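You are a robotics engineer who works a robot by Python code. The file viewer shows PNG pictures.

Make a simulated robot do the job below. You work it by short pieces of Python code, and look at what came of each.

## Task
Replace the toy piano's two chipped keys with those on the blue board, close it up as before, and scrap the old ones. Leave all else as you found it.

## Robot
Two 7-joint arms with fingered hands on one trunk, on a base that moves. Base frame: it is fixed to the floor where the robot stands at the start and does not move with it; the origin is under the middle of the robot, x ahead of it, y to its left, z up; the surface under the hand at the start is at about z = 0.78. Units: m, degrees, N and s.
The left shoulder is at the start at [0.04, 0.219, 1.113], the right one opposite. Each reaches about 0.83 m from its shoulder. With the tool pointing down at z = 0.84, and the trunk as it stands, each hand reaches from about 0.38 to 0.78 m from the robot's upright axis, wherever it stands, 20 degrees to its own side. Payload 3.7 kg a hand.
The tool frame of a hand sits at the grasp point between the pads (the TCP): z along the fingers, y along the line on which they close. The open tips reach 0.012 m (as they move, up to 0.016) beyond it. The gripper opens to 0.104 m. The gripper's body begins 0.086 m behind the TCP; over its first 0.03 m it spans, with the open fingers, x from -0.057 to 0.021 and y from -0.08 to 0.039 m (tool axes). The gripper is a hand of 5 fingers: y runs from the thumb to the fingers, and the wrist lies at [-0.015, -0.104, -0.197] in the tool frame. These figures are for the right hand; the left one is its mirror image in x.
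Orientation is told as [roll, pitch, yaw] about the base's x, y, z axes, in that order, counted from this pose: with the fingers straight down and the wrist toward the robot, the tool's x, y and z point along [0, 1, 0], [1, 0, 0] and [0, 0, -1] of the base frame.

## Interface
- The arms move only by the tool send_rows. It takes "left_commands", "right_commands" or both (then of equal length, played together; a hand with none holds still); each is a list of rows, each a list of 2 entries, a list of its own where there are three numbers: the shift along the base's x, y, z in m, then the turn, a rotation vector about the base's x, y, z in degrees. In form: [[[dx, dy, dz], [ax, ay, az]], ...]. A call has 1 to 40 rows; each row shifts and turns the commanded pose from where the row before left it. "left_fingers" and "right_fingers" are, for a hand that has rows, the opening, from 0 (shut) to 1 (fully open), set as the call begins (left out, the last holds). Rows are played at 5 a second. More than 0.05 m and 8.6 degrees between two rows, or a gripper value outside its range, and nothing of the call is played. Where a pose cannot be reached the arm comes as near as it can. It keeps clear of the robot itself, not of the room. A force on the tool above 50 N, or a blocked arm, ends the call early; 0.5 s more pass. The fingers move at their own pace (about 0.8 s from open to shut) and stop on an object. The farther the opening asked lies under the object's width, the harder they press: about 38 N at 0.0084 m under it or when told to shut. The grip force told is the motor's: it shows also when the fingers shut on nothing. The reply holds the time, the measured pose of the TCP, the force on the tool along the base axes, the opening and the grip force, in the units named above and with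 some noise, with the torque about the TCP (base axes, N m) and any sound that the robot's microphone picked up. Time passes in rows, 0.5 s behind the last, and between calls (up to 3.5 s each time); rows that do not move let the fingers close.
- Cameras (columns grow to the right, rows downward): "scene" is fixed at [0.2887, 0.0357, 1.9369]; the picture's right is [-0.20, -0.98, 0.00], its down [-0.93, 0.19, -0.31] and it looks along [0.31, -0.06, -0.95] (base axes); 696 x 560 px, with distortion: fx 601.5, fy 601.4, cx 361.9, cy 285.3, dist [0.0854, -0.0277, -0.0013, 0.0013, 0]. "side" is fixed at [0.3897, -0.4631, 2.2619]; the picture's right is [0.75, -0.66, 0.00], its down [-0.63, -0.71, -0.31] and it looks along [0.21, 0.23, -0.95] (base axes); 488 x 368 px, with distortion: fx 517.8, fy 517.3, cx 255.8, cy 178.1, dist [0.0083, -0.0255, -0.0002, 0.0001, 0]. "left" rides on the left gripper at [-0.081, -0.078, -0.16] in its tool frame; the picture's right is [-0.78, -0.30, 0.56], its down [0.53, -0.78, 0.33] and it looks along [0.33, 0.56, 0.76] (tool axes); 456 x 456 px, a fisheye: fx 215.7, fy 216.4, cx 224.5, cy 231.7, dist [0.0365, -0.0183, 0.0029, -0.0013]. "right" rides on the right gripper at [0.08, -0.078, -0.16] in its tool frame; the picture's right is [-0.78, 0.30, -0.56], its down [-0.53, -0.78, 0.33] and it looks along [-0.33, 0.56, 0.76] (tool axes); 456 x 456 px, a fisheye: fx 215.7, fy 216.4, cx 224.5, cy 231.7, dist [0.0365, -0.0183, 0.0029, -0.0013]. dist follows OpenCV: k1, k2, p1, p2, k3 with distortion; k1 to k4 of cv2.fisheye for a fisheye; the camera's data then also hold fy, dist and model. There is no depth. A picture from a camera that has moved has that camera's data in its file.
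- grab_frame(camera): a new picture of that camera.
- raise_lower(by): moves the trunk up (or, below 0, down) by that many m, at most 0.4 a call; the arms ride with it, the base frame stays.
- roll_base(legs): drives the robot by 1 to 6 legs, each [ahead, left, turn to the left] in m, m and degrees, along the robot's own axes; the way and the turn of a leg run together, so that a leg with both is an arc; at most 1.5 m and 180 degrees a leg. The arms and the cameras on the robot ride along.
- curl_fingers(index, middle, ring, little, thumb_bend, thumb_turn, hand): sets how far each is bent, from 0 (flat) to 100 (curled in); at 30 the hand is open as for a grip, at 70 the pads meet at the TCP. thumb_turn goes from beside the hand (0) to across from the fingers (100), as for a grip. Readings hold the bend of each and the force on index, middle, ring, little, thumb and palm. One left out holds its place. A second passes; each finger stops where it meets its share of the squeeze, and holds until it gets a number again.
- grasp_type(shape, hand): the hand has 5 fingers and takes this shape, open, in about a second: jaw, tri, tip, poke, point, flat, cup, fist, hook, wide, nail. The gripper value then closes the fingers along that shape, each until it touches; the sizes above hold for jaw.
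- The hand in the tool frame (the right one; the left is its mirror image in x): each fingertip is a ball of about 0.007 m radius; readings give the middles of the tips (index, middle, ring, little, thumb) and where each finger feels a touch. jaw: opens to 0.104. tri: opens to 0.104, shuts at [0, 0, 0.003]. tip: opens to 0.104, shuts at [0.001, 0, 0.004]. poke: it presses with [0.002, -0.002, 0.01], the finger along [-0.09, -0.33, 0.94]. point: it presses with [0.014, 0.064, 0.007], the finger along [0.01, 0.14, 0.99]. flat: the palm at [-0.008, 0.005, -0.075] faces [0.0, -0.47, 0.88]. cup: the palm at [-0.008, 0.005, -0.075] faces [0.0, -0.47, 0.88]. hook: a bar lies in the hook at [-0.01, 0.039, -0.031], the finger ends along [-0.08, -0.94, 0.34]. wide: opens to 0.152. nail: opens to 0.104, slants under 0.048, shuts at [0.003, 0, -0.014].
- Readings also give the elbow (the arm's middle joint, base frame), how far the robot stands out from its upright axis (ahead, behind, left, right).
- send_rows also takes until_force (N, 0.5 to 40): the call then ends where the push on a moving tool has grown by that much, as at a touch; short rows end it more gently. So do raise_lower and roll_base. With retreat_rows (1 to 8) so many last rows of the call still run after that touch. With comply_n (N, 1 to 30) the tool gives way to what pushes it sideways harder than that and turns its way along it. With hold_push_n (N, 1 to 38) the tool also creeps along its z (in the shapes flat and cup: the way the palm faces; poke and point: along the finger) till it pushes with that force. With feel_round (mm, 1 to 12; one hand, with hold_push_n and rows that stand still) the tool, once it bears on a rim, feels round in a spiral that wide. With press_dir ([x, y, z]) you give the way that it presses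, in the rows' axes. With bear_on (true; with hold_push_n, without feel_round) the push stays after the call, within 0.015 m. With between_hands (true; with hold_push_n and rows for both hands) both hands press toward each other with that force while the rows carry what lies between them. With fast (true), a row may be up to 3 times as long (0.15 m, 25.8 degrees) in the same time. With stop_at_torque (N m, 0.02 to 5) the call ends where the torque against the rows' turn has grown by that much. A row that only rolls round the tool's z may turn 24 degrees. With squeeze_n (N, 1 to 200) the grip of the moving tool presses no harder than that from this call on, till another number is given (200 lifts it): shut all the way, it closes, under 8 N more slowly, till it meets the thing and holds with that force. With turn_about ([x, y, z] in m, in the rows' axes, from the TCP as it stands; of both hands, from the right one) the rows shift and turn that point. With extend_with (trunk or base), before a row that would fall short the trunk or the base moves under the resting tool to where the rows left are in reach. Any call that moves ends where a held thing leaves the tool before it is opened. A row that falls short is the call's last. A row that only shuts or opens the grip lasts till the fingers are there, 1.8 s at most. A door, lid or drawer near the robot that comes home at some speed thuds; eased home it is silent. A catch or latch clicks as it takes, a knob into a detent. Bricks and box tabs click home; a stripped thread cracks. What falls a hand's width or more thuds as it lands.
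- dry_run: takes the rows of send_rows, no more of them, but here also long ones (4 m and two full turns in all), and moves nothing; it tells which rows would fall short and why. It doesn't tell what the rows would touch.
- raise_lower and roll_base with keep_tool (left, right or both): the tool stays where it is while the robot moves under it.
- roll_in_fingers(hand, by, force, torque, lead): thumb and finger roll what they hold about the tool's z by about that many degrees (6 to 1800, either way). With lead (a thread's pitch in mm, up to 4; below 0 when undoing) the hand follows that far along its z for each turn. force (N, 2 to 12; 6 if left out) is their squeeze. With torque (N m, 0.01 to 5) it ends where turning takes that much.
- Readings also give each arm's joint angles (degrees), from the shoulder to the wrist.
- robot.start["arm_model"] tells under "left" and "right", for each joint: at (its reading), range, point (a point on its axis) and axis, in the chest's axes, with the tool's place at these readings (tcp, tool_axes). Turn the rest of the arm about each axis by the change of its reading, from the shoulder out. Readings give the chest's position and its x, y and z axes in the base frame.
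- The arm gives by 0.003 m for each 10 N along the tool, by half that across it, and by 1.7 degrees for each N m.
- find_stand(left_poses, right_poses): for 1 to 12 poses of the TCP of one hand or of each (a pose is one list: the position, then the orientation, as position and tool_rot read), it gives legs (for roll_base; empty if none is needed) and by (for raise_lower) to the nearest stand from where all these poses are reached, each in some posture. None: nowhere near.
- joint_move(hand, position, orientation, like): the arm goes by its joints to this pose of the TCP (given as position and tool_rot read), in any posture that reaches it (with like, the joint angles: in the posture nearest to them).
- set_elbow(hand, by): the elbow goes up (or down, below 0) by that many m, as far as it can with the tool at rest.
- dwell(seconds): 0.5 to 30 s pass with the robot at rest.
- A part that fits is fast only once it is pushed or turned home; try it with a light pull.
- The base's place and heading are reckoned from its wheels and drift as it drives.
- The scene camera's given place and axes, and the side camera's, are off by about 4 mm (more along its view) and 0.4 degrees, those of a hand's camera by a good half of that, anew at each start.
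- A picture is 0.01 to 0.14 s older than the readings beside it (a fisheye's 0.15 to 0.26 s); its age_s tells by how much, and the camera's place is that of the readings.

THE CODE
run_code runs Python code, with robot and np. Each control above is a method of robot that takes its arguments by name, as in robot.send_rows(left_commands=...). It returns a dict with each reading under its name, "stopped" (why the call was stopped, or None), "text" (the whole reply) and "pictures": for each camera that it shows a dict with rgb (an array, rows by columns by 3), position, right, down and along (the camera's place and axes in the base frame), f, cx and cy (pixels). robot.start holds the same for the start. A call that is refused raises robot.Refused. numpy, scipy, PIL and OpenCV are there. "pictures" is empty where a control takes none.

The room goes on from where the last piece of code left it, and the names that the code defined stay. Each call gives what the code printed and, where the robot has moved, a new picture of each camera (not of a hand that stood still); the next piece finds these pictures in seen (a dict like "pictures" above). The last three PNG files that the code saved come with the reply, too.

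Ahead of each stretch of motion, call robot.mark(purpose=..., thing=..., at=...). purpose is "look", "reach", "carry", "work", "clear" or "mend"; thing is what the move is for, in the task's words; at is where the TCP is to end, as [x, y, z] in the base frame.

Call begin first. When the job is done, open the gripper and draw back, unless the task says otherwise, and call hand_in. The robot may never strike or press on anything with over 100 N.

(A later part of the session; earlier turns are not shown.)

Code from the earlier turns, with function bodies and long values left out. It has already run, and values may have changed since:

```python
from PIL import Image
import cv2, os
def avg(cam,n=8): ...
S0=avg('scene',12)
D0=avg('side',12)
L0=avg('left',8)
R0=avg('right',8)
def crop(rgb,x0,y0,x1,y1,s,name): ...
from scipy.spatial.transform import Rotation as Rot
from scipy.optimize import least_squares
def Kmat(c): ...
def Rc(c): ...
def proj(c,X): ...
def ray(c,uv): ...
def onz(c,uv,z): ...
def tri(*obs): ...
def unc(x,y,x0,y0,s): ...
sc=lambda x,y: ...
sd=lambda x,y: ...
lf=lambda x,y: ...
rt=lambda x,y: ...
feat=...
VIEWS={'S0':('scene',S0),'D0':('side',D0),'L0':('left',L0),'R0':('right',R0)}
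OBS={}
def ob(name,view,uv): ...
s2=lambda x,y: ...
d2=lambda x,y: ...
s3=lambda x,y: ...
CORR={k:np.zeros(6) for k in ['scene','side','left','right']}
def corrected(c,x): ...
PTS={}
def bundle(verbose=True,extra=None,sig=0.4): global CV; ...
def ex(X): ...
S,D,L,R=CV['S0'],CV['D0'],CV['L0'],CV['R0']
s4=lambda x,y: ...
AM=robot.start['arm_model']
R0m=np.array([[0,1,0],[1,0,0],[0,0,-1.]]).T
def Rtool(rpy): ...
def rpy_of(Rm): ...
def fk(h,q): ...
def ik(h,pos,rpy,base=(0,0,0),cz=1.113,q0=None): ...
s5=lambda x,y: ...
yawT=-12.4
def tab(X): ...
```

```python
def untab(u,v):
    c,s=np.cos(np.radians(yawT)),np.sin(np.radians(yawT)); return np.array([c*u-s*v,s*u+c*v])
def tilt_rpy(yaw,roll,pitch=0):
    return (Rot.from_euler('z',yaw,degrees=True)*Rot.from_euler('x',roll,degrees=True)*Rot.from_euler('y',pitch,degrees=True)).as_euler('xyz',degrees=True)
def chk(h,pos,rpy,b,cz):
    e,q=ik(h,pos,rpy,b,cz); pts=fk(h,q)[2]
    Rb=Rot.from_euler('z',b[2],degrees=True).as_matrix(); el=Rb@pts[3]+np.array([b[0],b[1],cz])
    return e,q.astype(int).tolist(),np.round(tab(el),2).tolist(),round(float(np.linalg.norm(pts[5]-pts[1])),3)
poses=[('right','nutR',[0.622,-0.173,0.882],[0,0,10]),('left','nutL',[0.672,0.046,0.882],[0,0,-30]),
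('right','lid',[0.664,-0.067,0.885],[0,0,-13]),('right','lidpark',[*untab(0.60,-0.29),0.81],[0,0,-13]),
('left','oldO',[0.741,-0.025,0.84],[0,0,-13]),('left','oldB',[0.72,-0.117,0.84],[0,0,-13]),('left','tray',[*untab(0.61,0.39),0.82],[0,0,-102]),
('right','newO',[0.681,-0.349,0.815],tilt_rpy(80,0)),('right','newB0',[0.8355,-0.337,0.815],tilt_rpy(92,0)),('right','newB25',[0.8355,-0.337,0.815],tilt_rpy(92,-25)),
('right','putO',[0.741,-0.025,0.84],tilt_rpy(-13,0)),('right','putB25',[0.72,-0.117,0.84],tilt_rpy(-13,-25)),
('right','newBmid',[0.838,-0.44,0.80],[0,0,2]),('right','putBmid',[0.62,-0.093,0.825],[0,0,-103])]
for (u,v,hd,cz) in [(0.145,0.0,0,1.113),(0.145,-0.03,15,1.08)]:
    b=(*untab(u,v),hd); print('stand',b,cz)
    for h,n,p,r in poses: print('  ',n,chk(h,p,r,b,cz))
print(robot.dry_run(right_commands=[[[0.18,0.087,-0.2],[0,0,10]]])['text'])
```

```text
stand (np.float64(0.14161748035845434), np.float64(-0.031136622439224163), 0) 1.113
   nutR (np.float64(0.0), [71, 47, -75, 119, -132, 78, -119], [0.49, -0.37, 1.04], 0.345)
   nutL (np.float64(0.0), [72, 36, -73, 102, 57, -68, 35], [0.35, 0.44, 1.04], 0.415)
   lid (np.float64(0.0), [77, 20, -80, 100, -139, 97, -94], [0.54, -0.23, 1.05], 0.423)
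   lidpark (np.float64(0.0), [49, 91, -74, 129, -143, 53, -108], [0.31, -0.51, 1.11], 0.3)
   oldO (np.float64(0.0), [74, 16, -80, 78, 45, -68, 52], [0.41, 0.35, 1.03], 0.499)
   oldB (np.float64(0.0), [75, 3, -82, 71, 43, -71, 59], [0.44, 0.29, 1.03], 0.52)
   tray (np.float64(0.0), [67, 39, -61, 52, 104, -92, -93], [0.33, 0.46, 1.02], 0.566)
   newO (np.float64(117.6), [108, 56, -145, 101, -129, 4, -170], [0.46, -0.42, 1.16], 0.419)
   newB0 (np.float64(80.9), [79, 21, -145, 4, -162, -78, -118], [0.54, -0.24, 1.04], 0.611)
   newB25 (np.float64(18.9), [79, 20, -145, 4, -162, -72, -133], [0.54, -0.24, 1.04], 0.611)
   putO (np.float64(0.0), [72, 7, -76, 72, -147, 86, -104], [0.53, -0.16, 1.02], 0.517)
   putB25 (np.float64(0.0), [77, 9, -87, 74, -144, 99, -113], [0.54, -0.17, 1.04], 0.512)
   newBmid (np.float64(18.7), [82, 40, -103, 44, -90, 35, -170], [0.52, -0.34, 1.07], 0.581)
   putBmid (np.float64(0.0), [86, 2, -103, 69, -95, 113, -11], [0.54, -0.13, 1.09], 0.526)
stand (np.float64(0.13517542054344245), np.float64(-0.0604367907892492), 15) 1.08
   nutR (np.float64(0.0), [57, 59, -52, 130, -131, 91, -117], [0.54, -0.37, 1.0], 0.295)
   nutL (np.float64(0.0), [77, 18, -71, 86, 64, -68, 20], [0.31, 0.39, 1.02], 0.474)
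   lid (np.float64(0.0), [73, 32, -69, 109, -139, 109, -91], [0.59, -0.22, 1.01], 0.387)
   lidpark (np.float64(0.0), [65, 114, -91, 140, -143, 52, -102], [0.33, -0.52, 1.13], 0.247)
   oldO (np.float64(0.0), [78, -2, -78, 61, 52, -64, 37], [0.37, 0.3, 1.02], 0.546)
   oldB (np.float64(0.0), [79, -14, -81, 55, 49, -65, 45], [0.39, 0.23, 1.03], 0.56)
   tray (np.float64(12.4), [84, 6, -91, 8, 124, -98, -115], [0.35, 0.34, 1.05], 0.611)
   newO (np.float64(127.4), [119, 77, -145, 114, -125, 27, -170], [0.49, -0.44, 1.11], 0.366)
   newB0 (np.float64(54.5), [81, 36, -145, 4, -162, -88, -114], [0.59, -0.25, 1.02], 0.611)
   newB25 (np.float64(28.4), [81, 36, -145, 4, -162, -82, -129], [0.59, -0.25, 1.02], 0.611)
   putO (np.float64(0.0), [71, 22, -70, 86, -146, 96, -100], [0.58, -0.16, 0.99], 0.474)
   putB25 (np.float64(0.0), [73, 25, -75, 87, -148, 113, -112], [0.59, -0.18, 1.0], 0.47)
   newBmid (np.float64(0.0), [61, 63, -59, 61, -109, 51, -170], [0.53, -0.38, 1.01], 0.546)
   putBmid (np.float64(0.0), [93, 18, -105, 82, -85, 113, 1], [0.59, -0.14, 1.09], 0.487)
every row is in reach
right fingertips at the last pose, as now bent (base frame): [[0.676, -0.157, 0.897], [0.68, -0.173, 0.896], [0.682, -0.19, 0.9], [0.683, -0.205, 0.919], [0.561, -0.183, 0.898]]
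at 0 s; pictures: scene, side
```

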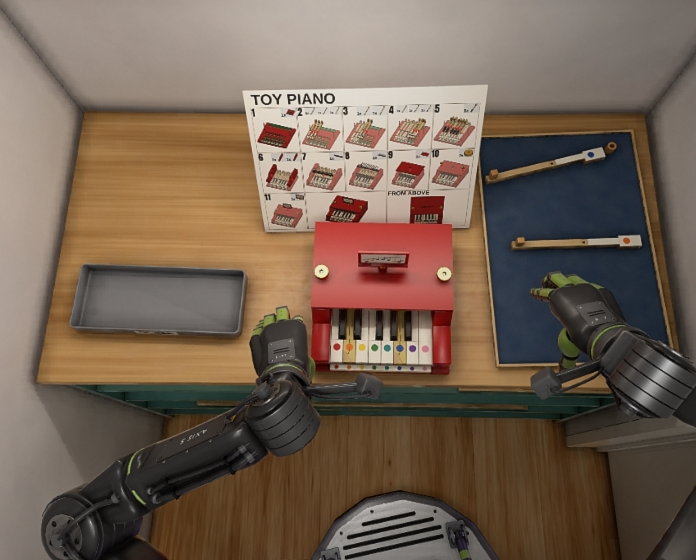

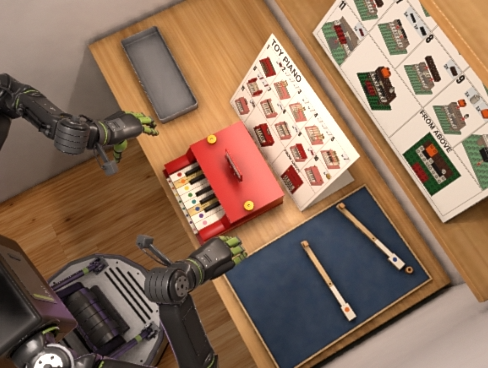

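```python
QN=[75,45,-60,100,60,-80,50]
def chk(h,pos,rpy,b,cz,q0=None):
    e,q=ik(h,pos,rpy,b,cz,q0); pts=fk(h,q)[2]
    Rb=Rot.from_euler('z',b[2],degrees=True).as_matrix(); el=Rb@pts[3]+np.array([b[0],b[1],cz])
    return float(e),q.astype(int).tolist(),np.round(tab(el),2).tolist(),round(float(np.linalg.norm(pts[5]-pts[1])),3)
poses2=poses+[('left','lid',[0.664,-0.067,0.885],[0,0,-13]),('left','strip',[*untab(0.62,0.275),0.80],[0,0,-102]),('left','front',[*untab(0.50,0.42),0.80],[0,0,-13]),('left','lidback',[*untab(0.79,0.47),0.80],[0,0,0]),('right','newB35',[0.8355,-0.337,0.815],tilt_rpy(92,-35))]
for (u,v,hd,cz) in [(0.15,0.03,0,1.09),(0.15,0.02,8,1.09)]:
    b=(*untab(u,v),hd); print('stand',np.round(b,3),cz)
    for h,n,p,r in poses2: print('  ',h,n,chk(h,p,r,b,cz,QN if h=='right' else None))
for (u,v,hd,cz) in [(0.15,-0.05,40,1.05),(0.15,-0.10,35,1.05),(0.15,-0.08,50,1.05)]:
    b=(*untab(u,v),hd); print('stand',np.round(b,3),cz)
    for h,n,p,r in poses2:
        if n in('newB0','putO','newO'): print('  ',h,n,chk(h,p,r,b,cz,QN))
```

```text
stand [ 0.153 -0.003  0.   ] 1.09
   right nutR (0.0, [67, 52, -65, 123, 51, -82, 56], [0.48, -0.37, 1.02], 0.327)
   left nutL (0.0, [75, 33, -73, 104, 57, -72, 39], [0.37, 0.46, 1.03], 0.408)
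   right lid (0.0, [73, 24, -72, 106, 40, -102, 82], [0.54, -0.22, 1.01], 0.4)
   right lidpark (0.0, [61, 97, -82, 129, 44, -50, 64], [0.29, -0.49, 1.1], 0.3)
   left oldO (0.0, [76, 13, -79, 79, 46, -72, 55], [0.43, 0.37, 1.02], 0.496)
   left oldB (0.0, [77, -1, -82, 70, 44, -74, 61], [0.45, 0.29, 1.02], 0.523)
   left tray (0.0, [75, 43, -76, 62, 115, -85, -87], [0.33, 0.5, 1.03], 0.544)
   right newO (0.0, [61, 51, -52, 62, 103, -85, -76], [0.47, -0.37, 1.0], 0.544)
   right newB0 (59.2, [82, 22, -78, 8, 115, -83, -109], [0.55, -0.21, 1.05], 0.611)
   right newB25 (8.2, [80, 24, -75, 8, 123, -76, -126], [0.55, -0.22, 1.04], 0.611)
   right putO (0.0, [73, 12, -75, 81, 36, -89, 76], [0.54, -0.16, 1.0], 0.49)
   right putB25 (0.0, [77, 15, -84, 82, 35, -103, 65], [0.54, -0.17, 1.02], 0.487)
   right newBmid (0.0, [70, 36, -55, 32, 70, -52, -13], [0.52, -0.29, 1.01], 0.598)
   right putBmid (5.1, [91, 8, -105, 77, 89, -113, 170], [0.55, -0.13, 1.09], 0.503)
   left lid (0.0, [80, 11, -79, 94, 46, -85, 67], [0.43, 0.36, 1.04], 0.446)
   left strip (0.0, [67, 35, -67, 72, 104, -79, -71], [0.35, 0.47, 0.99], 0.517)
   left front (0.0, [58, 80, -75, 123, 52, -49, 42], [0.14, 0.57, 1.06], 0.327)
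   left lidback (0.0, [74, 26, -68, 39, 61, -52, 13], [0.39, 0.43, 1.02], 0.588)
   right newB35 (0.0, [70, 35, -56, 32, 109, -67, -122], [0.52, -0.28, 1.01], 0.598)
stand [ 0.151 -0.013  8.   ] 1.09
   right nutR (0.0, [65, 62, -64, 129, 51, -82, 61], [0.5, -0.37, 1.03], 0.3)
   left nutL (0.0, [76, 23, -74, 96, 58, -70, 33], [0.35, 0.44, 1.02], 0.438)
   right lid (0.0, [74, 33, -72, 112, 42, -105, 87], [0.57, -0.23, 1.02], 0.375)
   right lidpark (0.0, [66, 109, -92, 133, 41, -47, 69], [0.3, -0.49, 1.12], 0.281)
   left oldO (0.0, [77, 3, -81, 70, 48, -68, 49], [0.4, 0.34, 1.02], 0.523)
   left oldB (0.0, [78, -11, -83, 61, 46, -69, 55], [0.42, 0.27, 1.03], 0.546)
   left tray (0.0, [73, 26, -63, 46, 103, -94, -92], [0.33, 0.45, 1.01], 0.577)
   right newO (0.0, [52, 65, -49, 72, 109, -80, -73], [0.48, -0.39, 1.01], 0.517)
   right newB0 (41.2, [81, 30, -71, 8, 110, -87, -109], [0.58, -0.21, 1.05], 0.611)
   right newB25 (0.0, [67, 41, -46, 32, 99, -77, -113], [0.55, -0.27, 1.01], 0.598)
   right putO (0.0, [71, 22, -73, 88, 35, -93, 80], [0.57, -0.17, 1.0], 0.467)
   right putB25 (0.0, [76, 25, -82, 89, 36, -108, 69], [0.57, -0.18, 1.02], 0.463)
   right newBmid (0.0, [63, 53, -55, 49, 71, -52, -3], [0.52, -0.33, 1.01], 0.572)
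   right putBmid (0.0, [114, 2, -142, 85, 121, -84, 170], [0.54, -0.07, 1.21], 0.477)
   left lid (0.0, [80, 2, -80, 87, 47, -81, 62], [0.41, 0.34, 1.04], 0.47)
   left strip (0.0, [71, 22, -70, 60, 104, -82, -77], [0.34, 0.43, 1.0], 0.548)
   left front (0.0, [55, 67, -67, 116, 56, -54, 32], [0.12, 0.55, 1.02], 0.358)
   left lidback (7.7, [79, 4, -53, 8, 58, -45, -7], [0.4, 0.35, 1.04], 0.611)
   right newB35 (0.0, [62, 51, -55, 49, 113, -62, -115], [0.52, -0.33, 1.0], 0.572)
stand [ 0.136 -0.081 40.   ] 1.05
   right newO (0.0, [99, 118, -101, 96, 119, -72, -68], [0.5, -0.43, 1.03], 0.438)
   right newB0 (0.0, [48, 76, -33, 38, 109, -95, -92], [0.63, -0.28, 1.01], 0.59)
   right putO (0.0, [73, 58, -70, 109, 46, -103, 95], [0.66, -0.17, 1.0], 0.387)
stand [ 0.125 -0.13  35.   ] 1.05
   right newO (0.0, [84, 105, -93, 98, 123, -61, -62], [0.52, -0.48, 1.06], 0.431)
   right newB0 (0.0, [62, 63, -38, 37, 98, -95, -87], [0.64, -0.3, 0.99], 0.591)
   right putO (0.0, [75, 41, -71, 95, 42, -103, 91], [0.64, -0.17, 0.99], 0.442)
stand [ 0.129 -0.11  50.   ] 1.05
   right newO (0.0, [107, 132, -100, 99, 112, -78, -64], [0.49, -0.43, 0.99], 0.427)
   right newB0 (0.0, [76, 95, -89, 47, 137, -83, -96], [0.64, -0.3, 1.05], 0.576)
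   right putO (0.0, [69, 69, -67, 112, 48, -103, 99], [0.68, -0.17, 1.01], 0.375)
at 0 s; pictures: none, as the robot has not moved
```

```python
tgt=[0.46,-0.21,1.03]
e,q1=ik('right',tgt,[0,0,5],(0,0,0),1.113,[80,50,-55,118,65,-100,55]); print(e,q1)
q0=np.array(AM['right']['at'])
for t in np.linspace(0,1,9):
    p,Rm,pts=fk('right',q0+(q1-q0)*t); cam=p+Rm@np.array([.08,-.078,-.16])
    print(round(t,2),p+[0,0,1.113],Rm[:,2],'elbow',pts[3]+[0,0,1.113],'cam',cam+[0,0,1.113])
```

```text
0.0 [ 79.  54. -53. 121.  67. -97.  52.]
0.0 [ 0.4364 -0.2587  1.1023] [ 0.0029 -0.001  -1.    ] elbow [ 0.2339 -0.4683  1.1025] cam [ 0.358  -0.1785  1.262 ]
0.12 [ 0.4086 -0.1272  1.1331] [-0.1495  0.5932 -0.791 ] elbow [ 0.2342 -0.4679  1.1008] cam [ 0.3529 -0.1673  1.3158]
0.25 [ 0.3596 -0.0478  1.2242] [-0.3824  0.9095 -0.1629] elbow [ 0.2346 -0.4676  1.099 ] cam [ 0.3756 -0.194   1.3525]
0.38 [ 0.3539 -0.0437  1.3359] [-0.2871  0.7663  0.5747] elbow [ 0.2349 -0.4672  1.0972] cam [ 0.4212 -0.2269  1.3354]
0.5 [ 0.4154 -0.0907  1.4005] [0.2337 0.3469 0.9083] elbow [ 0.2351 -0.4669  1.0954] cam [ 0.4484 -0.2317  1.2697]
0.62 [ 0.5068 -0.1455  1.3735] [ 0.8126 -0.0143  0.5826] elbow [ 0.2354 -0.4666  1.0936] cam [ 0.4303 -0.2051  1.2042]
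0.75 [ 0.5639 -0.1802  1.2653] [ 0.9789 -0.1367 -0.1521] elbow [ 0.2356 -0.4662  1.0918] cam [ 0.3887 -0.1695  1.18  ]
0.88 [ 0.5451 -0.1958  1.1301] [ 0.614  -0.0817 -0.785 ] elbow [ 0.2358 -0.4659  1.09  ] cam [ 0.3659 -0.1454  1.1884]
1.0 [ 0.4566 -0.2118  1.0279] [-0.0013 -0.0073 -1.    ] elbow [ 0.2359 -0.4656  1.0881] cam [ 0.372  -0.1379  1.1875]
at 0 s; pictures: none, as the robot has not moved
```

```python
def show(r,keys=None):
    print('stopped:',r['stopped'])
    print(r['text'] if keys is None else {k:r.get(k) for k in keys})
robot.mark(purpose="reach",thing="right thumb nut of the piano's lid",at=[0.46,-0.21,1.03])
try:
    r=robot.joint_move(hand='right',position=[0.46,-0.21,1.03],orientation=[0,0,5],like=[float(a) for a in q1]); show(r)
except robot.Refused as e: print('refused',e)
```

```text
stopped: None
clock: 7.0
left_position: [0.4822, 0.0972, 1.0535]
left_tool_rot: [0.1, 0.2, 0.0]
left_contact_force: [0.4, 0.9, 0.2]
left_torque: [-0.03, -0.01, -0.01]
left_finger_gap: 0.1039
left_gripper_force: 0.0
left_shape: jaw
left_bend: [30.0, 30.0, 30.0, 30.0, 30.0, 97.0]
left_finger forces: [0.1, 0.0, 0.0, 0.0, 0.0, 0.0]
left_fingertips: [[-0.0063, 0.0582, 0.0025], [0.0113, 0.059, 0.0041], [0.0279, 0.0608, -0.0004], [0.0426, 0.0577, -0.0186], [-0.0004, -0.0587, 0.0022]]
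left_joint angles: [91.0, 32.3, -64.6, 111.5, 63.1, -104.0, 69.1]
left_elbow: [0.3206, 0.3704, 1.131]
right_position: [0.4609, -0.2101, 1.0303]
right_tool_rot: [-0.1, 0.1, 4.9]
right_contact_force: [-0.5, -0.3, 0.5]
right_torque: [-0.02, 0.01, 0.0]
right_finger_gap: 0.1036
right_gripper_force: 0.1
right_shape: jaw
right_bend: [30.0, 30.0, 30.0, 30.0, 30.0, 97.0]
right_finger forces: [0.0, 0.0, 0.0, 0.0, 0.1, 0.1]
right_fingertips: [[0.0064, 0.0581, 0.003], [-0.0117, 0.0588, 0.0045], [-0.0281, 0.0588, 0.0001], [-0.0435, 0.0576, -0.0187], [0.0008, -0.0593, 0.0019]]
right_joint angles: [79.6, 53.8, -53.6, 121.3, 67.0, -96.9, 52.9]
right_elbow: [0.2381, -0.4652, 1.0964]
trunk travel left (down, up): [-0.35, 0.121]
robot x, y, heading: [-0.001, 0.0007, -0.0]
stands out: [0.558, 0.371, 0.445, 0.541]
chest position: [0.0018, -0.0013, 1.1172]
chest axes: [[1.0, 0.0, -0.002], [0.0, 1.0, 0.0006], [0.002, -0.0006, 1.0]]
at 7 s; pictures: scene, right, side
```

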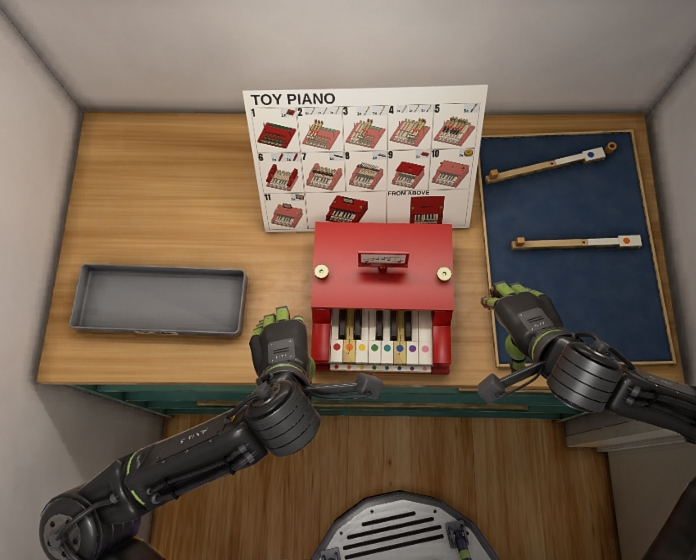

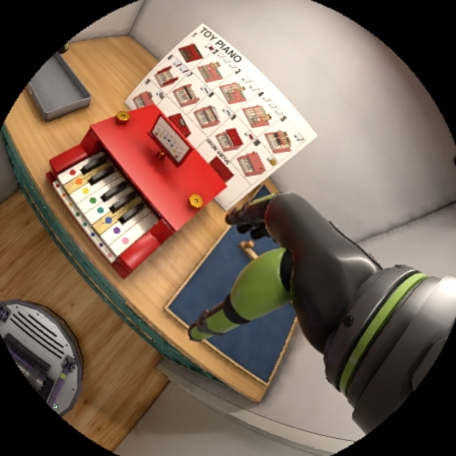

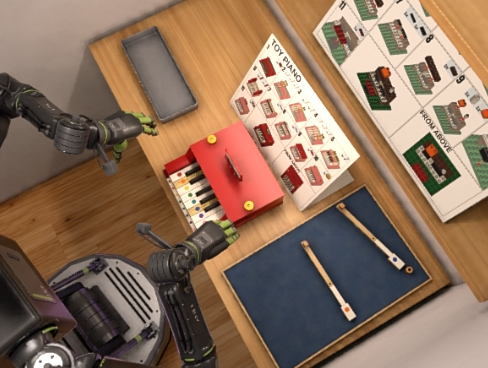

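```python
VIEWS['R1']=('right',avg('right',6))
robot.mark(purpose="reach",thing="thumb nuts of the piano's lid",at=[0.62,-0.19,1.03])
r=robot.roll_base(legs=[[0.15,-0.005,3.0]]); show(r)
r=robot.grasp_type(shape='tip',hand='right'); r=robot.grasp_type(shape='tip',hand='left'); show(r)
```

```text
stopped: None
clock: 8.9
left_position: [0.6265, 0.1207, 1.053]
left_tool_rot: [0.0, 0.3, 2.9]
left_contact_force: [-1.3, -0.6, 0.6]
left_torque: [0.02, 0.01, 0.01]
left_finger_gap: 0.1037
left_gripper_force: 0.1
left_shape: jaw
left_bend: [30.0, 30.0, 30.0, 30.0, 30.0, 97.0]
left_finger forces: [0.0, 0.0, 0.1, 0.0, 0.1, 0.0]
left_fingertips: [[-0.0063, 0.0582, 0.0025], [0.0113, 0.059, 0.0041], [0.0279, 0.0608, -0.0004], [0.0426, 0.0577, -0.0186], [-0.0004, -0.0587, 0.0022]]
left_joint angles: [90.9, 32.2, -64.6, 111.4, 63.1, -103.9, 69.0]
left_elbow: [0.4457, 0.3879, 1.1306]
right_position: [0.6196, -0.187, 1.0298]
right_tool_rot: [-0.1, 0.3, 8.0]
right_contact_force: [0.2, 0.3, -0.2]
right_torque: [0.01, -0.01, 0.02]
right_finger_gap: 0.1036
right_gripper_force: 0.1
right_shape: jaw
right_bend: [30.0, 30.0, 30.0, 30.0, 30.0, 97.0]
right_finger forces: [0.0, 0.0, 0.0, 0.0, 0.0, 0.1]
right_fingertips: [[0.0064, 0.0581, 0.003], [-0.0117, 0.0588, 0.0045], [-0.0281, 0.0588, 0.0001], [-0.0435, 0.0576, -0.0187], [0.0008, -0.0593, 0.0019]]
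right_joint angles: [79.6, 53.7, -53.6, 121.2, 67.0, -96.8, 52.9]
right_elbow: [0.4121, -0.4557, 1.0935]
trunk travel left (down, up): [-0.355, 0.116]
robot x, y, heading: [0.1478, -0.0015, 2.9]
stands out: [0.56, 0.37, 0.444, 0.541]
chest position: [0.1526, 0.0001, 1.1166]
chest axes: [[0.9987, 0.0504, -0.0031], [-0.0504, 0.9987, 0.0007], [0.0031, -0.0005, 1.0]]
stopped: None
clock: 10.7
left_position: [0.6251, 0.1201, 1.0543]
left_tool_rot: [0.0, 0.2, 3.0]
left_contact_force: [-0.2, 1.1, 0.3]
left_torque: [-0.01, -0.02, -0.02]
left_finger_gap: 0.1028
left_gripper_force: 0.1
left_shape: tip
left_bend: [31.0, 90.0, 92.0, 92.0, 30.0, 97.0]
left_finger forces: [0.0, 0.0, 0.0, 0.1, 0.0, 0.0]
left_fingertips: [[-0.0013, 0.0584, 0.0028], [0.0092, -0.0041, -0.0423], [0.0248, -0.0088, -0.05], [0.0366, -0.0094, -0.0556], [-0.0004, -0.0587, 0.0022]]
left_joint angles: [91.0, 32.3, -64.6, 111.5, 63.1, -104.0, 69.1]
left_elbow: [0.4457, 0.3879, 1.1306]
right_position: [0.6193, -0.1871, 1.0309]
right_tool_rot: [-0.2, 0.1, 8.0]
right_contact_force: [-0.9, -0.4, -0.3]
right_torque: [-0.01, -0.04, 0.0]
right_finger_gap: 0.1038
right_gripper_force: 0.0
right_shape: tip
right_bend: [30.0, 93.0, 95.0, 96.0, 30.0, 97.0]
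right_finger forces: [0.0, 0.0, 0.0, 0.0, 0.0, 0.0]
right_fingertips: [[0.0009, 0.0583, 0.002], [-0.009, -0.0039, -0.0473], [-0.0252, -0.0067, -0.0558], [-0.0363, -0.0073, -0.0619], [0.0005, -0.0604, 0.0024]]
right_joint angles: [79.6, 53.7, -53.7, 121.2, 66.9, -96.9, 52.9]
right_elbow: [0.4121, -0.4557, 1.0935]
trunk travel left (down, up): [-0.355, 0.116]
robot x, y, heading: [0.1478, -0.0016, 2.9]
stands out: [0.549, 0.371, 0.445, 0.541]
chest position: [0.1511, -0.0019, 1.1181]
chest axes: [[0.9987, 0.0503, -0.002], [-0.0503, 0.9987, 0.0006], [0.002, -0.0005, 1.0]]
at 11 s; pictures: scene, right, left, side
```

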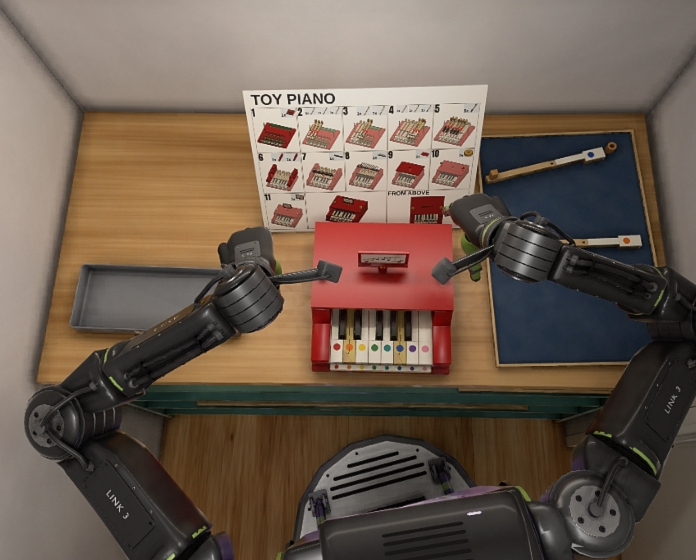

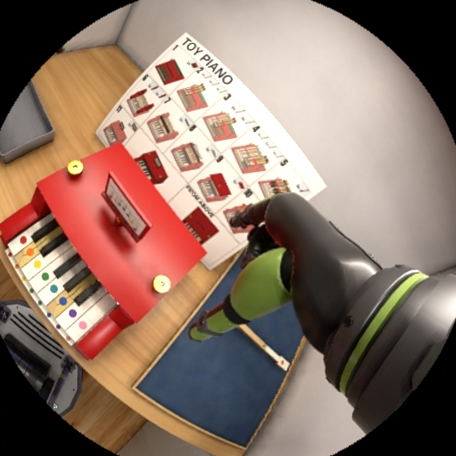

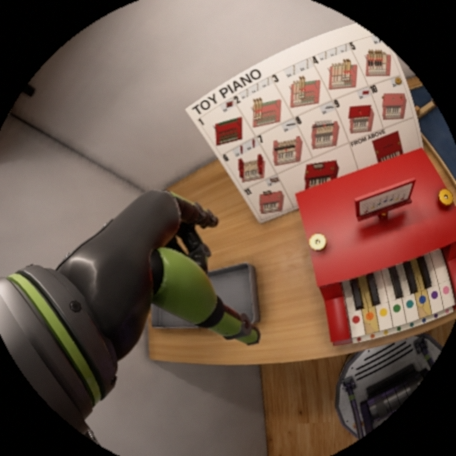

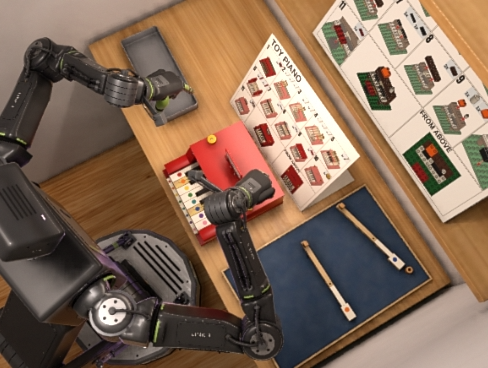

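```python
VIEWS['R2']=('right',avg('right',6)); VIEWS['L2']=('left',avg('left',6))
OLD={'S0','D0','L0','R0','R1'}
EP=np.zeros(3)
def epoch(c,e):
    d=dict(c); Rz=Rot.from_euler('z',e[2]).as_matrix(); o=np.array([0.6,-0.07,0])
    d['position']=Rz@(np.array(c['position'])-o)+o+np.array([e[0],e[1],0])
    for k in('right','down','along'): d[k]=Rz@np.array(c[k])
    return d
def cam(name,c):
    c2=corrected(c,CORR[name])
    return epoch(c2,EP) if name in('scene','side') else c2
YAW=-13.0
def ortho(c,ctr,z,w,h,res,yaw=None):
    yaw=YAW if yaw is None else yaw
    a=np.array([np.cos(np.radians(yaw)),np.sin(np.radians(yaw)),0]); b=np.array([-a[1],a[0],0])
    W,H=int(round(w/res)),int(round(h/res)); jj,ii=np.meshgrid(np.arange(W),np.arange(H))
    def back(j,i): return np.array([ctr[0],ctr[1],z])+np.multiply.outer(((H-1)/2-np.array(i))*res,a)+np.multiply.outer(((W-1)/2-np.array(j))*res,b)
    uv=proj(c,back(jj,ii).reshape(-1,3)).reshape(H,W,2).astype(np.float32)
    return cv2.remap(c['rgb'],uv[...,0],uv[...,1],cv2.INTER_CUBIC),back
def dot_centroid(c,X,rad=0.009):
    X=np.array(X)
    for it in range(3):
        im,back=ortho(c,X,X[2],2.6*rad,2.6*rad,0.0003); im=im.astype(float); H,W=im.shape[:2]
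        jj,ii=np.meshgrid(np.arange(W),np.arange(H)); rr=np.hypot(jj-(W-1)/2,ii-(H-1)/2)*0.0003
        bg=np.percentile(im[(rr>rad*.85)&(rr<rad*1.1)],70,axis=0); d=np.linalg.norm(im-bg,axis=2)*(rr<rad)
        m=np.percentile(d[rr<rad],90); w=np.clip((d/m-0.35)/0.3,0,1)
        X=back((w*jj).sum()/w.sum(),(w*ii).sum()/w.sum())
    return proj(c,X)[0]
def bundle(verbose=True,extra=None,sig=0.35):
    global CV,EP
    names=[k for k in OBS if len(OBS[k])>=2]; cams=list(CORR); hv=[v for v in VIEWS if VIEWS[v][0] in('left','right') and any(v in OBS[k] for k in names)]
    def mk(v,C,H,e):
        c=corrected(VIEWS[v][1],C[VIEWS[v][0]]+H.get(v,0)); return epoch(c,e) if (v in OLD or VIEWS[v][0] in('scene','side')) else c
    X0=[PTS[k] if k in PTS else tri(*[(mk(v,CORR,{},EP),uv) for v,uv in OBS[k].items()])[0] for k in names]
    x0=np.r_[np.concatenate([CORR[c] for c in cams]),EP,np.zeros(6*len(hv)),np.ravel(X0)]; n0=27+6*len(hv)
    def unpack(x):
        C={c:x[6*i:6*i+6] for i,c in enumerate(cams)}; e=x[24:27]; H={v:x[27+6*i:33+6*i] for i,v in enumerate(hv)}
        return C,e,H,{v:mk(v,C,H,e) for v in VIEWS},dict(zip(names,x[n0:].reshape(-1,3)))
    def f(x):
        C,e,H,V,X=unpack(x); r=[]
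        for v in VIEWS:
            ks=[k for k in names if v in OBS[k]]
            if ks: r.append(((proj(V[v],[X[k] for k in ks])-np.array([OBS[k][v] for k in ks]))/sig).ravel())
        for c in cams: r.append(C[c]/(np.array([.003,.003,.006,.005,.005,.005])*(1 if c in('scene','side') else .6)))
        r.append(e/np.array([.004,.004,.005]))
        for v in hv: r.append(H[v]/np.array([.0004]*3+[.0012]*3))
        if extra: r.append(np.array(extra(X)))
        return np.concatenate(r)
    s=least_squares(f,x0,x_scale=1e-3,loss='soft_l1',f_scale=2.0,max_nfev=25)
    C,e,H,V,X=unpack(s.x); CORR.update(C); PTS.update(X); CV=V; EP=e
    for c in cams: print(c,np.round(C[c][:3]*1e3,1),np.round(np.degrees(C[c][3:]),2))
    print('epoch',e)
    if verbose:
        for k in names:
            if verbose is True or k in verbose: print(k,X[k],{v:tuple(np.round(proj(V[v],X[k])[0]-uv,1).tolist()) for v,uv in OBS[k].items()})
def tile(ims,name,ncol=None):
    ncol=ncol or len(ims); h=max(i.shape[0] for i in ims); w=max(i.shape[1] for i in ims); nr=-(-len(ims)//ncol)
    o=np.zeros((nr*(h+4),ncol*(w+4),3),np.uint8)
    for k,i in enumerate(ims): o[(k//ncol)*(h+4):(k//ncol)*(h+4)+i.shape[0],(k%ncol)*(w+4):(k%ncol)*(w+4)+i.shape[1]]=i
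    Image.fromarray(o).save(name)
crop(VIEWS['R2'][1]['rgb'],0,120,240,400,5,'a.png')
crop(VIEWS['L2'][1]['rgb'],250,120,456,360,5,'b.png')
crop(VIEWS['R1'][1]['rgb'],40,90,240,290,5,'c.png')
```

```text
at 11 s; pictures: a.png, b.png, c.png
```

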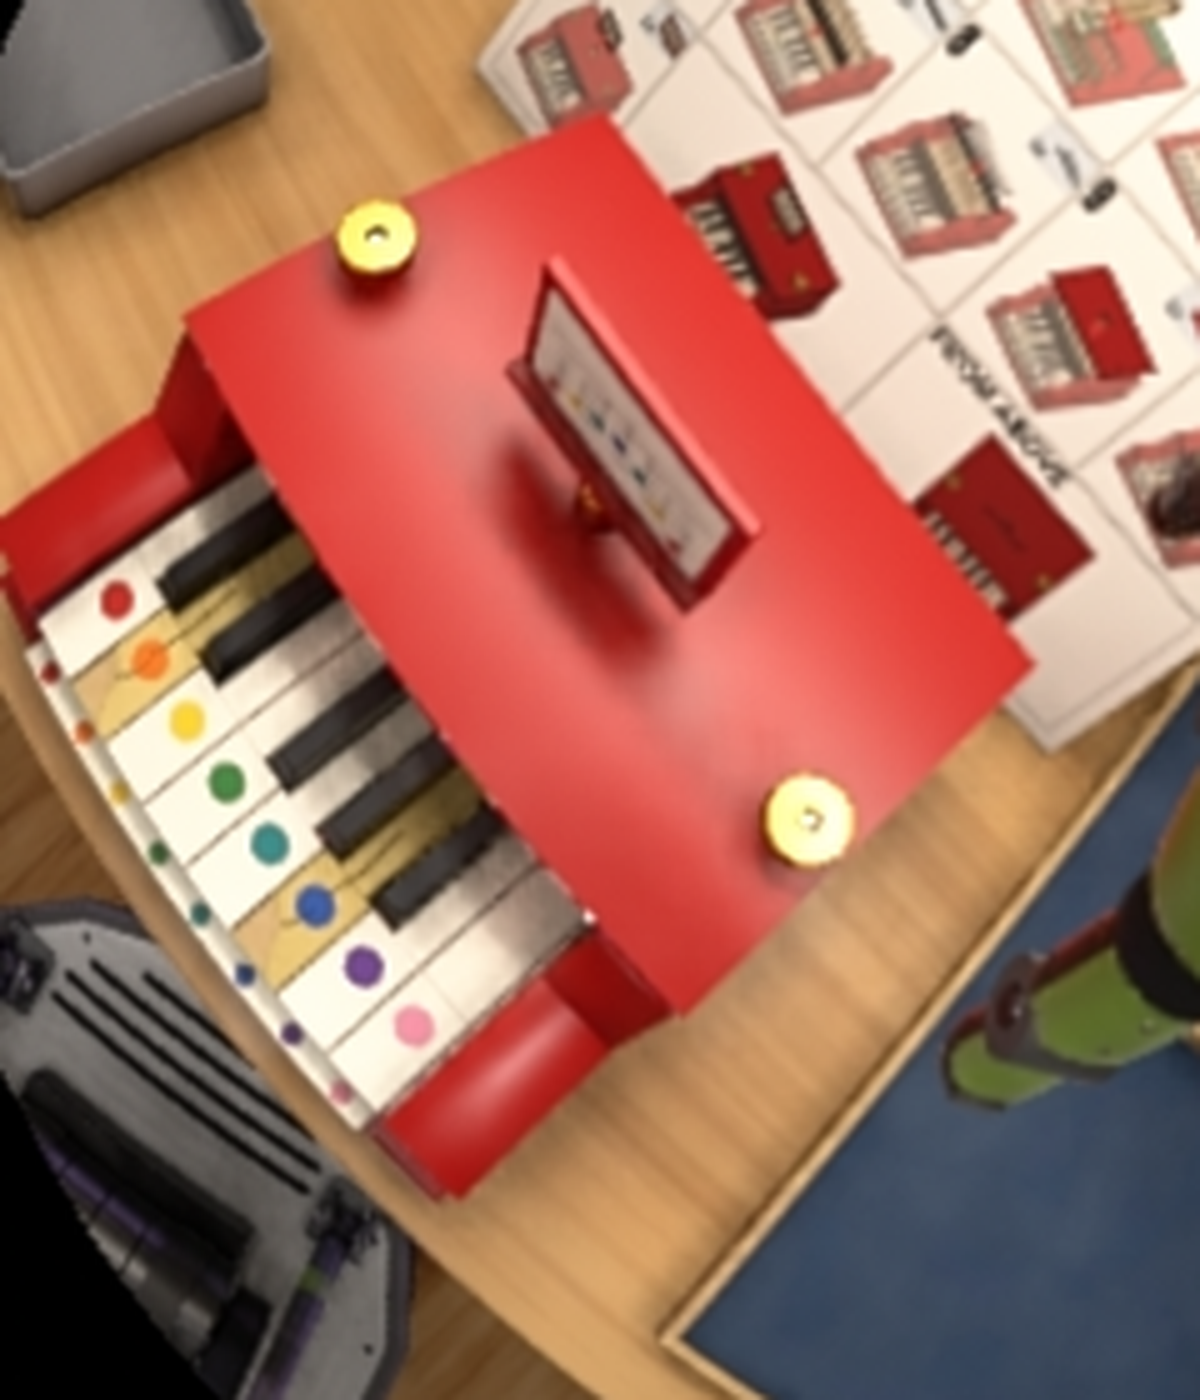

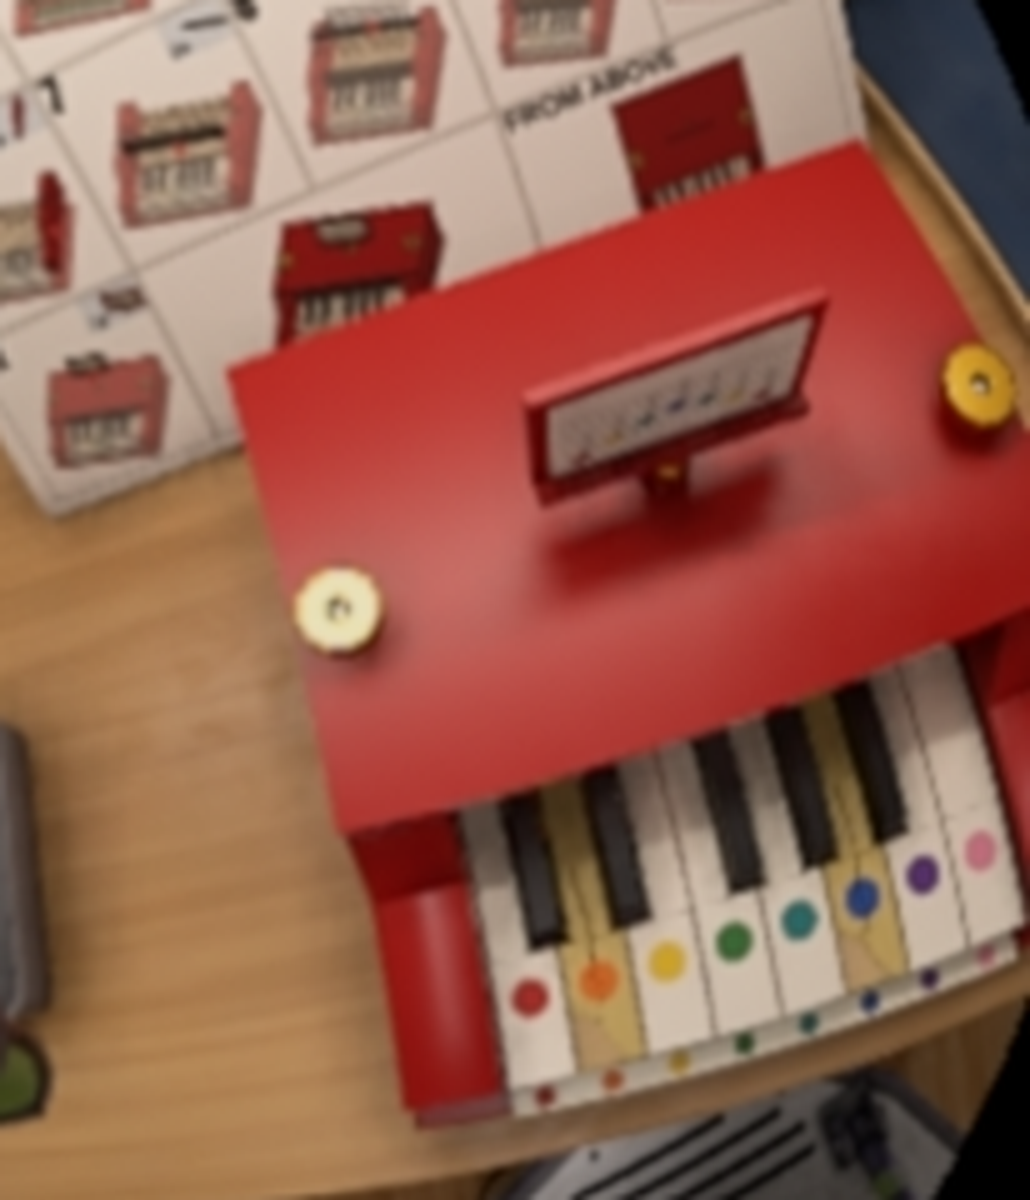

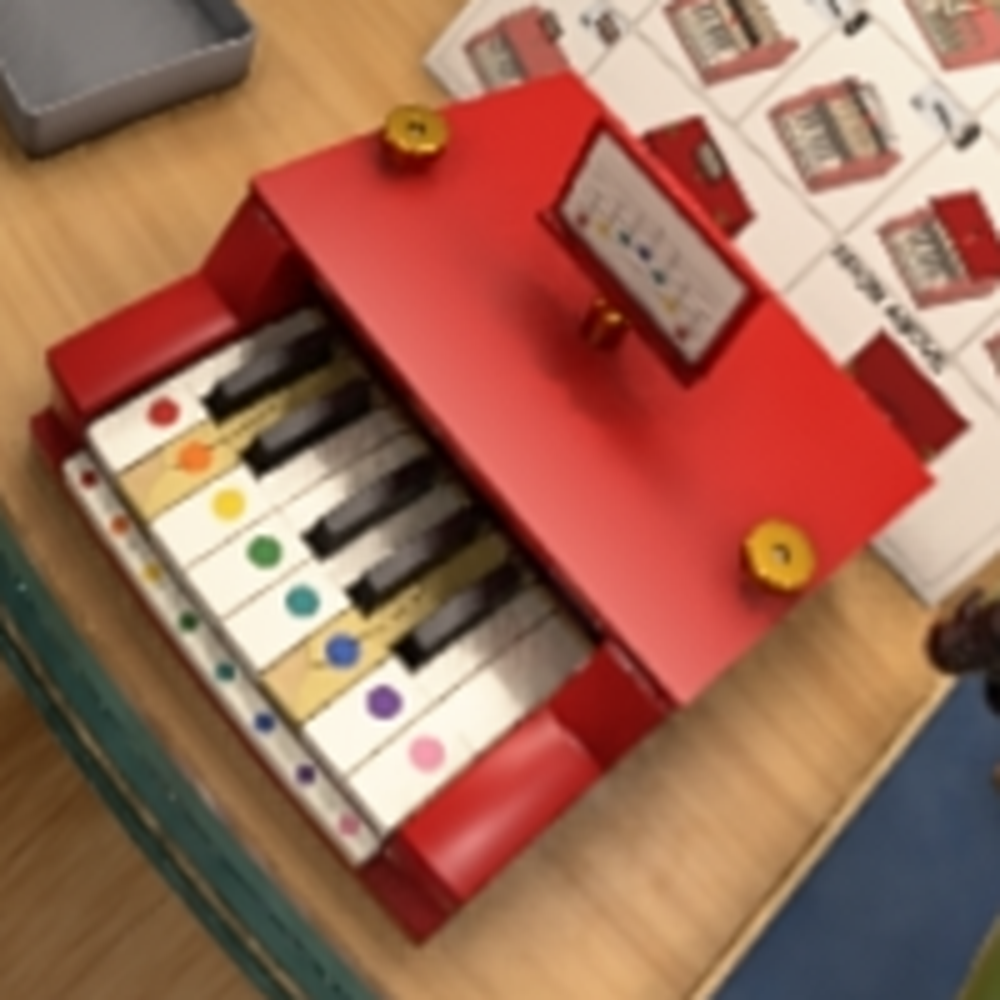

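```python
r2=lambda x,y:unc(x,y,0,120,5); l2=lambda x,y:unc(x,y,250,120,5); r1=lambda x,y:unc(x,y,40,90,5)
for k,p in {'nutL':(377,237),'nutR':(809,820),'lidFL':(184,316),'lidFR':(681,1018),'lidBL':(605,111),'lidBR':(1036,663),'red':(117,600),'pink':(414,1027),'blue':(315,906),'green':(227,782),'boardFL':(660,1338),'cardBL':(477,67),'cardBR':(1049,753),'pTL':(553,256),'pTR':(760,526)}.items(): ob(k,'R2',r2(*p))
for k,p in {'nutL':(339,610),'nutR':(979,384),'lidFL':(341,833),'lidBL':(226,372),'lidBR':(860,141),'red':(530,998),'pink':(981,851),'blue':(862,897),'green':(734,942),'cardBL':(56,518),'pTL':(525,394),'pTR':(824,289)}.items(): ob(k,'L2',l2(*p))
for k,p in {'nutL':(415,130),'nutR':(780,554),'lidFL':(250,181),'lidFR':(683,706),'lidBL':(570,67),'lidBR':(936,481),'red':(163,412),'pink':(427,754),'blue':(342,651),'green':(264,552),'cardBL':(424,61),'cardBR':(929,606)}.items(): ob(k,'R1',r1(*p))
ob('pTL','S0',sc(409,243)); ob('pTR','S0',sc(716,249))
for k in('standTL','standTR'): OBS.pop(k,None)
bundle(False,ex)
DOTS=['red','orange','yellow','green','teal','blue','purple','pink']
for i,k in enumerate(DOTS):
    if k in('orange','blue'): continue
    X=PTS['red']+(PTS['pink']-PTS['red'])*i/7
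    for v in VIEWS: ob(k,v,dot_centroid(CV[v],X))
bundle(True,ex)
```

```text
scene [ 0.5 -0.8 13.5] [ 0.07  0.52 -0.29]
side [-0.5  0.3  1.1] [ 0.09 -0.03  0.19]
left [-0.1  0.6  1.9] [ 0.18 -0.1   0.11]
right [ 1.1 -0.5 -3.2] [ 0.13 -0.13 -0.06]
epoch [-0.0016 -0.0001 -0.0018]
scene [ 0.7 -0.9 13.8] [ 0.08  0.53 -0.28]
side [-0.5  0.3  1.3] [ 0.09 -0.03  0.18]
left [-0.2  0.6  1.9] [ 0.19 -0.11  0.1 ]
right [ 1.1 -0.5 -3.2] [ 0.12 -0.13 -0.06]
epoch [-0.0016 -0.0001 -0.0018]
nutL [0.6695 0.0446 0.8902] {'S0': (-0.1, -0.2), 'D0': (0.1, -0.2), 'L0': (0.3, 0.4), 'R0': (0.0, 0.2), 'R2': (-0.0, -0.0), 'L2': (0.1, -0.0), 'R1': (0.1, -0.2)}
nutR [ 0.6191 -0.1731  0.8901] {'S0': (0.1, -0.0), 'D0': (0.1, -0.0), 'L0': (0.0, -0.0), 'R0': (0.2, -0.2), 'R2': (-0.1, -0.2), 'L2': (0.2, 0.3), 'R1': (0.1, -0.1)}
lidFL [0.6106 0.0746 0.8768] {'S0': (0.1, -0.2), 'D0': (-0.3, 0.3), 'L0': (-0.3, -0.1), 'R0': (-0.5, -0.4), 'R2': (0.1, 0.4), 'L2': (0.1, -0.1), 'R1': (0.0, -0.2)}
lidFR [ 0.5519 -0.1753  0.8766] {'S0': (0.1, 0.3), 'D0': (-0.1, -0.1), 'L0': (0.3, -0.4), 'R0': (0.4, -0.6), 'R2': (-0.0, -0.1), 'R1': (-0.7, 0.1)}
lidBL [0.7741 0.0381 0.8771] {'S0': (-0.1, -0.1), 'D0': (0.3, -0.5), 'L0': (-0.1, 0.1), 'R0': (-0.4, -0.2), 'R2': (-0.2, 0.3), 'L2': (0.2, -0.1), 'R1': (0.2, 0.5)}
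lidBR [ 0.716  -0.2123  0.8771] {'S0': (-0.5, 0.1), 'D0': (0.3, 0.7), 'L0': (-0.1, -0.1), 'R0': (0.4, 0.5), 'R2': (-0.4, 0.1), 'L2': (-0.2, -0.1), 'R1': (-0.0, -0.1)}
red [0.5396 0.0441 0.8292] {'S0': (-0.1, -0.0), 'D0': (0.0, -0.1), 'L0': (0.2, -0.2), 'R0': (-0.0, 0.1), 'R2': (-0.0, -0.0), 'L2': (0.0, -0.0), 'R1': (-0.2, 0.0)}
pink [ 0.5026 -0.1159  0.8292] {'S0': (0.1, -0.0), 'D0': (-0.0, -0.0), 'L0': (-0.1, 0.0), 'R0': (0.2, -0.0), 'R2': (0.0, 0.0), 'L2': (-0.0, 0.1), 'R1': (-0.0, -0.0)}
blue [ 0.5133 -0.0701  0.8292] {'S0': (0.1, 0.1), 'D0': (0.0, -0.2), 'L0': (-0.0, -0.1), 'R0': (0.2, 0.1), 'R2': (0.1, -0.1), 'L2': (0.0, 0.2), 'R1': (-0.1, -0.0)}
green [ 0.5237 -0.0245  0.8292] {'S0': (0.0, 0.0), 'D0': (-0.1, -0.1), 'L0': (-0.0, -0.0), 'R0': (0.1, -0.0), 'R2': (0.1, -0.0), 'L2': (0.0, 0.0), 'R1': (-0.1, 0.0)}
tube [ 0.8459 -0.5918  0.8088] {'S0': (0.0, 0.1), 'D0': (0.0, -0.1)}
nbDot [ 0.8372 -0.5459  0.8053] {'S0': (0.1, 0.1), 'D0': (0.1, -0.1)}
nbHole [ 0.8355 -0.4638  0.8041] {'S0': (0.0, 0.1), 'D0': (0.1, -0.1)}
nbHam [ 0.831  -0.3365  0.825 ] {'S0': (-0.0, 0.3), 'D0': (0.1, -0.1), 'L0': (-0.4, -0.2), 'R0': (0.1, 0.4)}
noDot [ 0.64   -0.5538  0.8053] {'S0': (0.0, 0.0), 'D0': (0.0, -0.1)}
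noHole [ 0.6542 -0.4733  0.8041] {'S0': (0.1, 0.1), 'D0': (0.0, -0.1)}
noHam [ 0.6772 -0.3479  0.8249] {'S0': (-0.2, 0.1), 'D0': (-0.1, -0.2), 'L0': (-0.1, -0.0), 'R0': (0.5, 0.4)}
boardBR [ 0.8809 -0.6539  0.7925] {'S0': (-0.1, 0.1), 'D0': (0.2, 0.1)}
cardTL [0.9594 0.1155 1.0469] {'S0': (-0.0, -0.2), 'D0': (-0.2, 0.1), 'L0': (0.6, 0.3), 'R0': (0.1, -0.2)}
cardTR [ 0.885  -0.2945  1.0463] {'S0': (-0.2, -0.2), 'D0': (-0.1, 0.4), 'L0': (0.2, -0.1), 'R0': (-0.0, -0.3)}
cardBL [0.8143 0.1419 0.7879] {'S0': (0.2, -0.3), 'D0': (0.0, 0.6), 'L0': (-0.0, 0.4), 'R0': (-0.2, -0.2), 'R2': (-0.0, -0.1), 'L2': (-0.3, -0.2), 'R1': (-0.2, 0.1)}
cardBR [ 0.739  -0.2668  0.7868] {'S0': (-0.4, -0.2), 'D0': (-0.4, 0.3), 'R0': (0.0, 0.5), 'R2': (-0.0, -0.3), 'R1': (0.4, 0.1)}
boardFL [ 0.4499 -0.2445  0.7922] {'S0': (0.5, -0.4), 'L0': (-0.4, 0.1), 'R0': (-0.7, -0.3), 'R2': (0.1, 0.4)}
pTL [ 0.6691 -0.0252  0.956 ] {'R2': (0.5, -0.3), 'L2': (-0.0, 0.3), 'S0': (0.2, 0.4)}
pTR [ 0.6497 -0.1108  0.9557] {'R2': (-0.1, 0.2), 'L2': (-0.1, -0.4), 'S0': (-0.1, 0.3)}
yellow [ 0.5291 -0.0017  0.8292] {'S0': (0.0, -0.0), 'D0': (-0.0, -0.0), 'L0': (0.0, 0.0), 'R0': (-0.0, 0.1), 'R1': (-0.1, -0.0), 'R2': (0.1, -0.1), 'L2': (0.0, 0.0)}
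teal [ 0.5185 -0.0473  0.829 ] {'S0': (0.0, -0.0), 'D0': (-0.1, 0.0), 'L0': (-0.0, -0.0), 'R0': (0.0, 0.1), 'R1': (-0.0, -0.1), 'R2': (0.1, -0.0), 'L2': (0.0, 0.1)}
purple [ 0.508  -0.0929  0.829 ] {'S0': (0.1, 0.0), 'D0': (-0.0, -0.1), 'L0': (-0.0, -0.0), 'R0': (0.1, 0.1), 'R1': (-0.1, -0.0), 'R2': (0.1, -0.1), 'L2': (0.0, 0.1)}
at 11 s; pictures: none, as the robot has not moved
```

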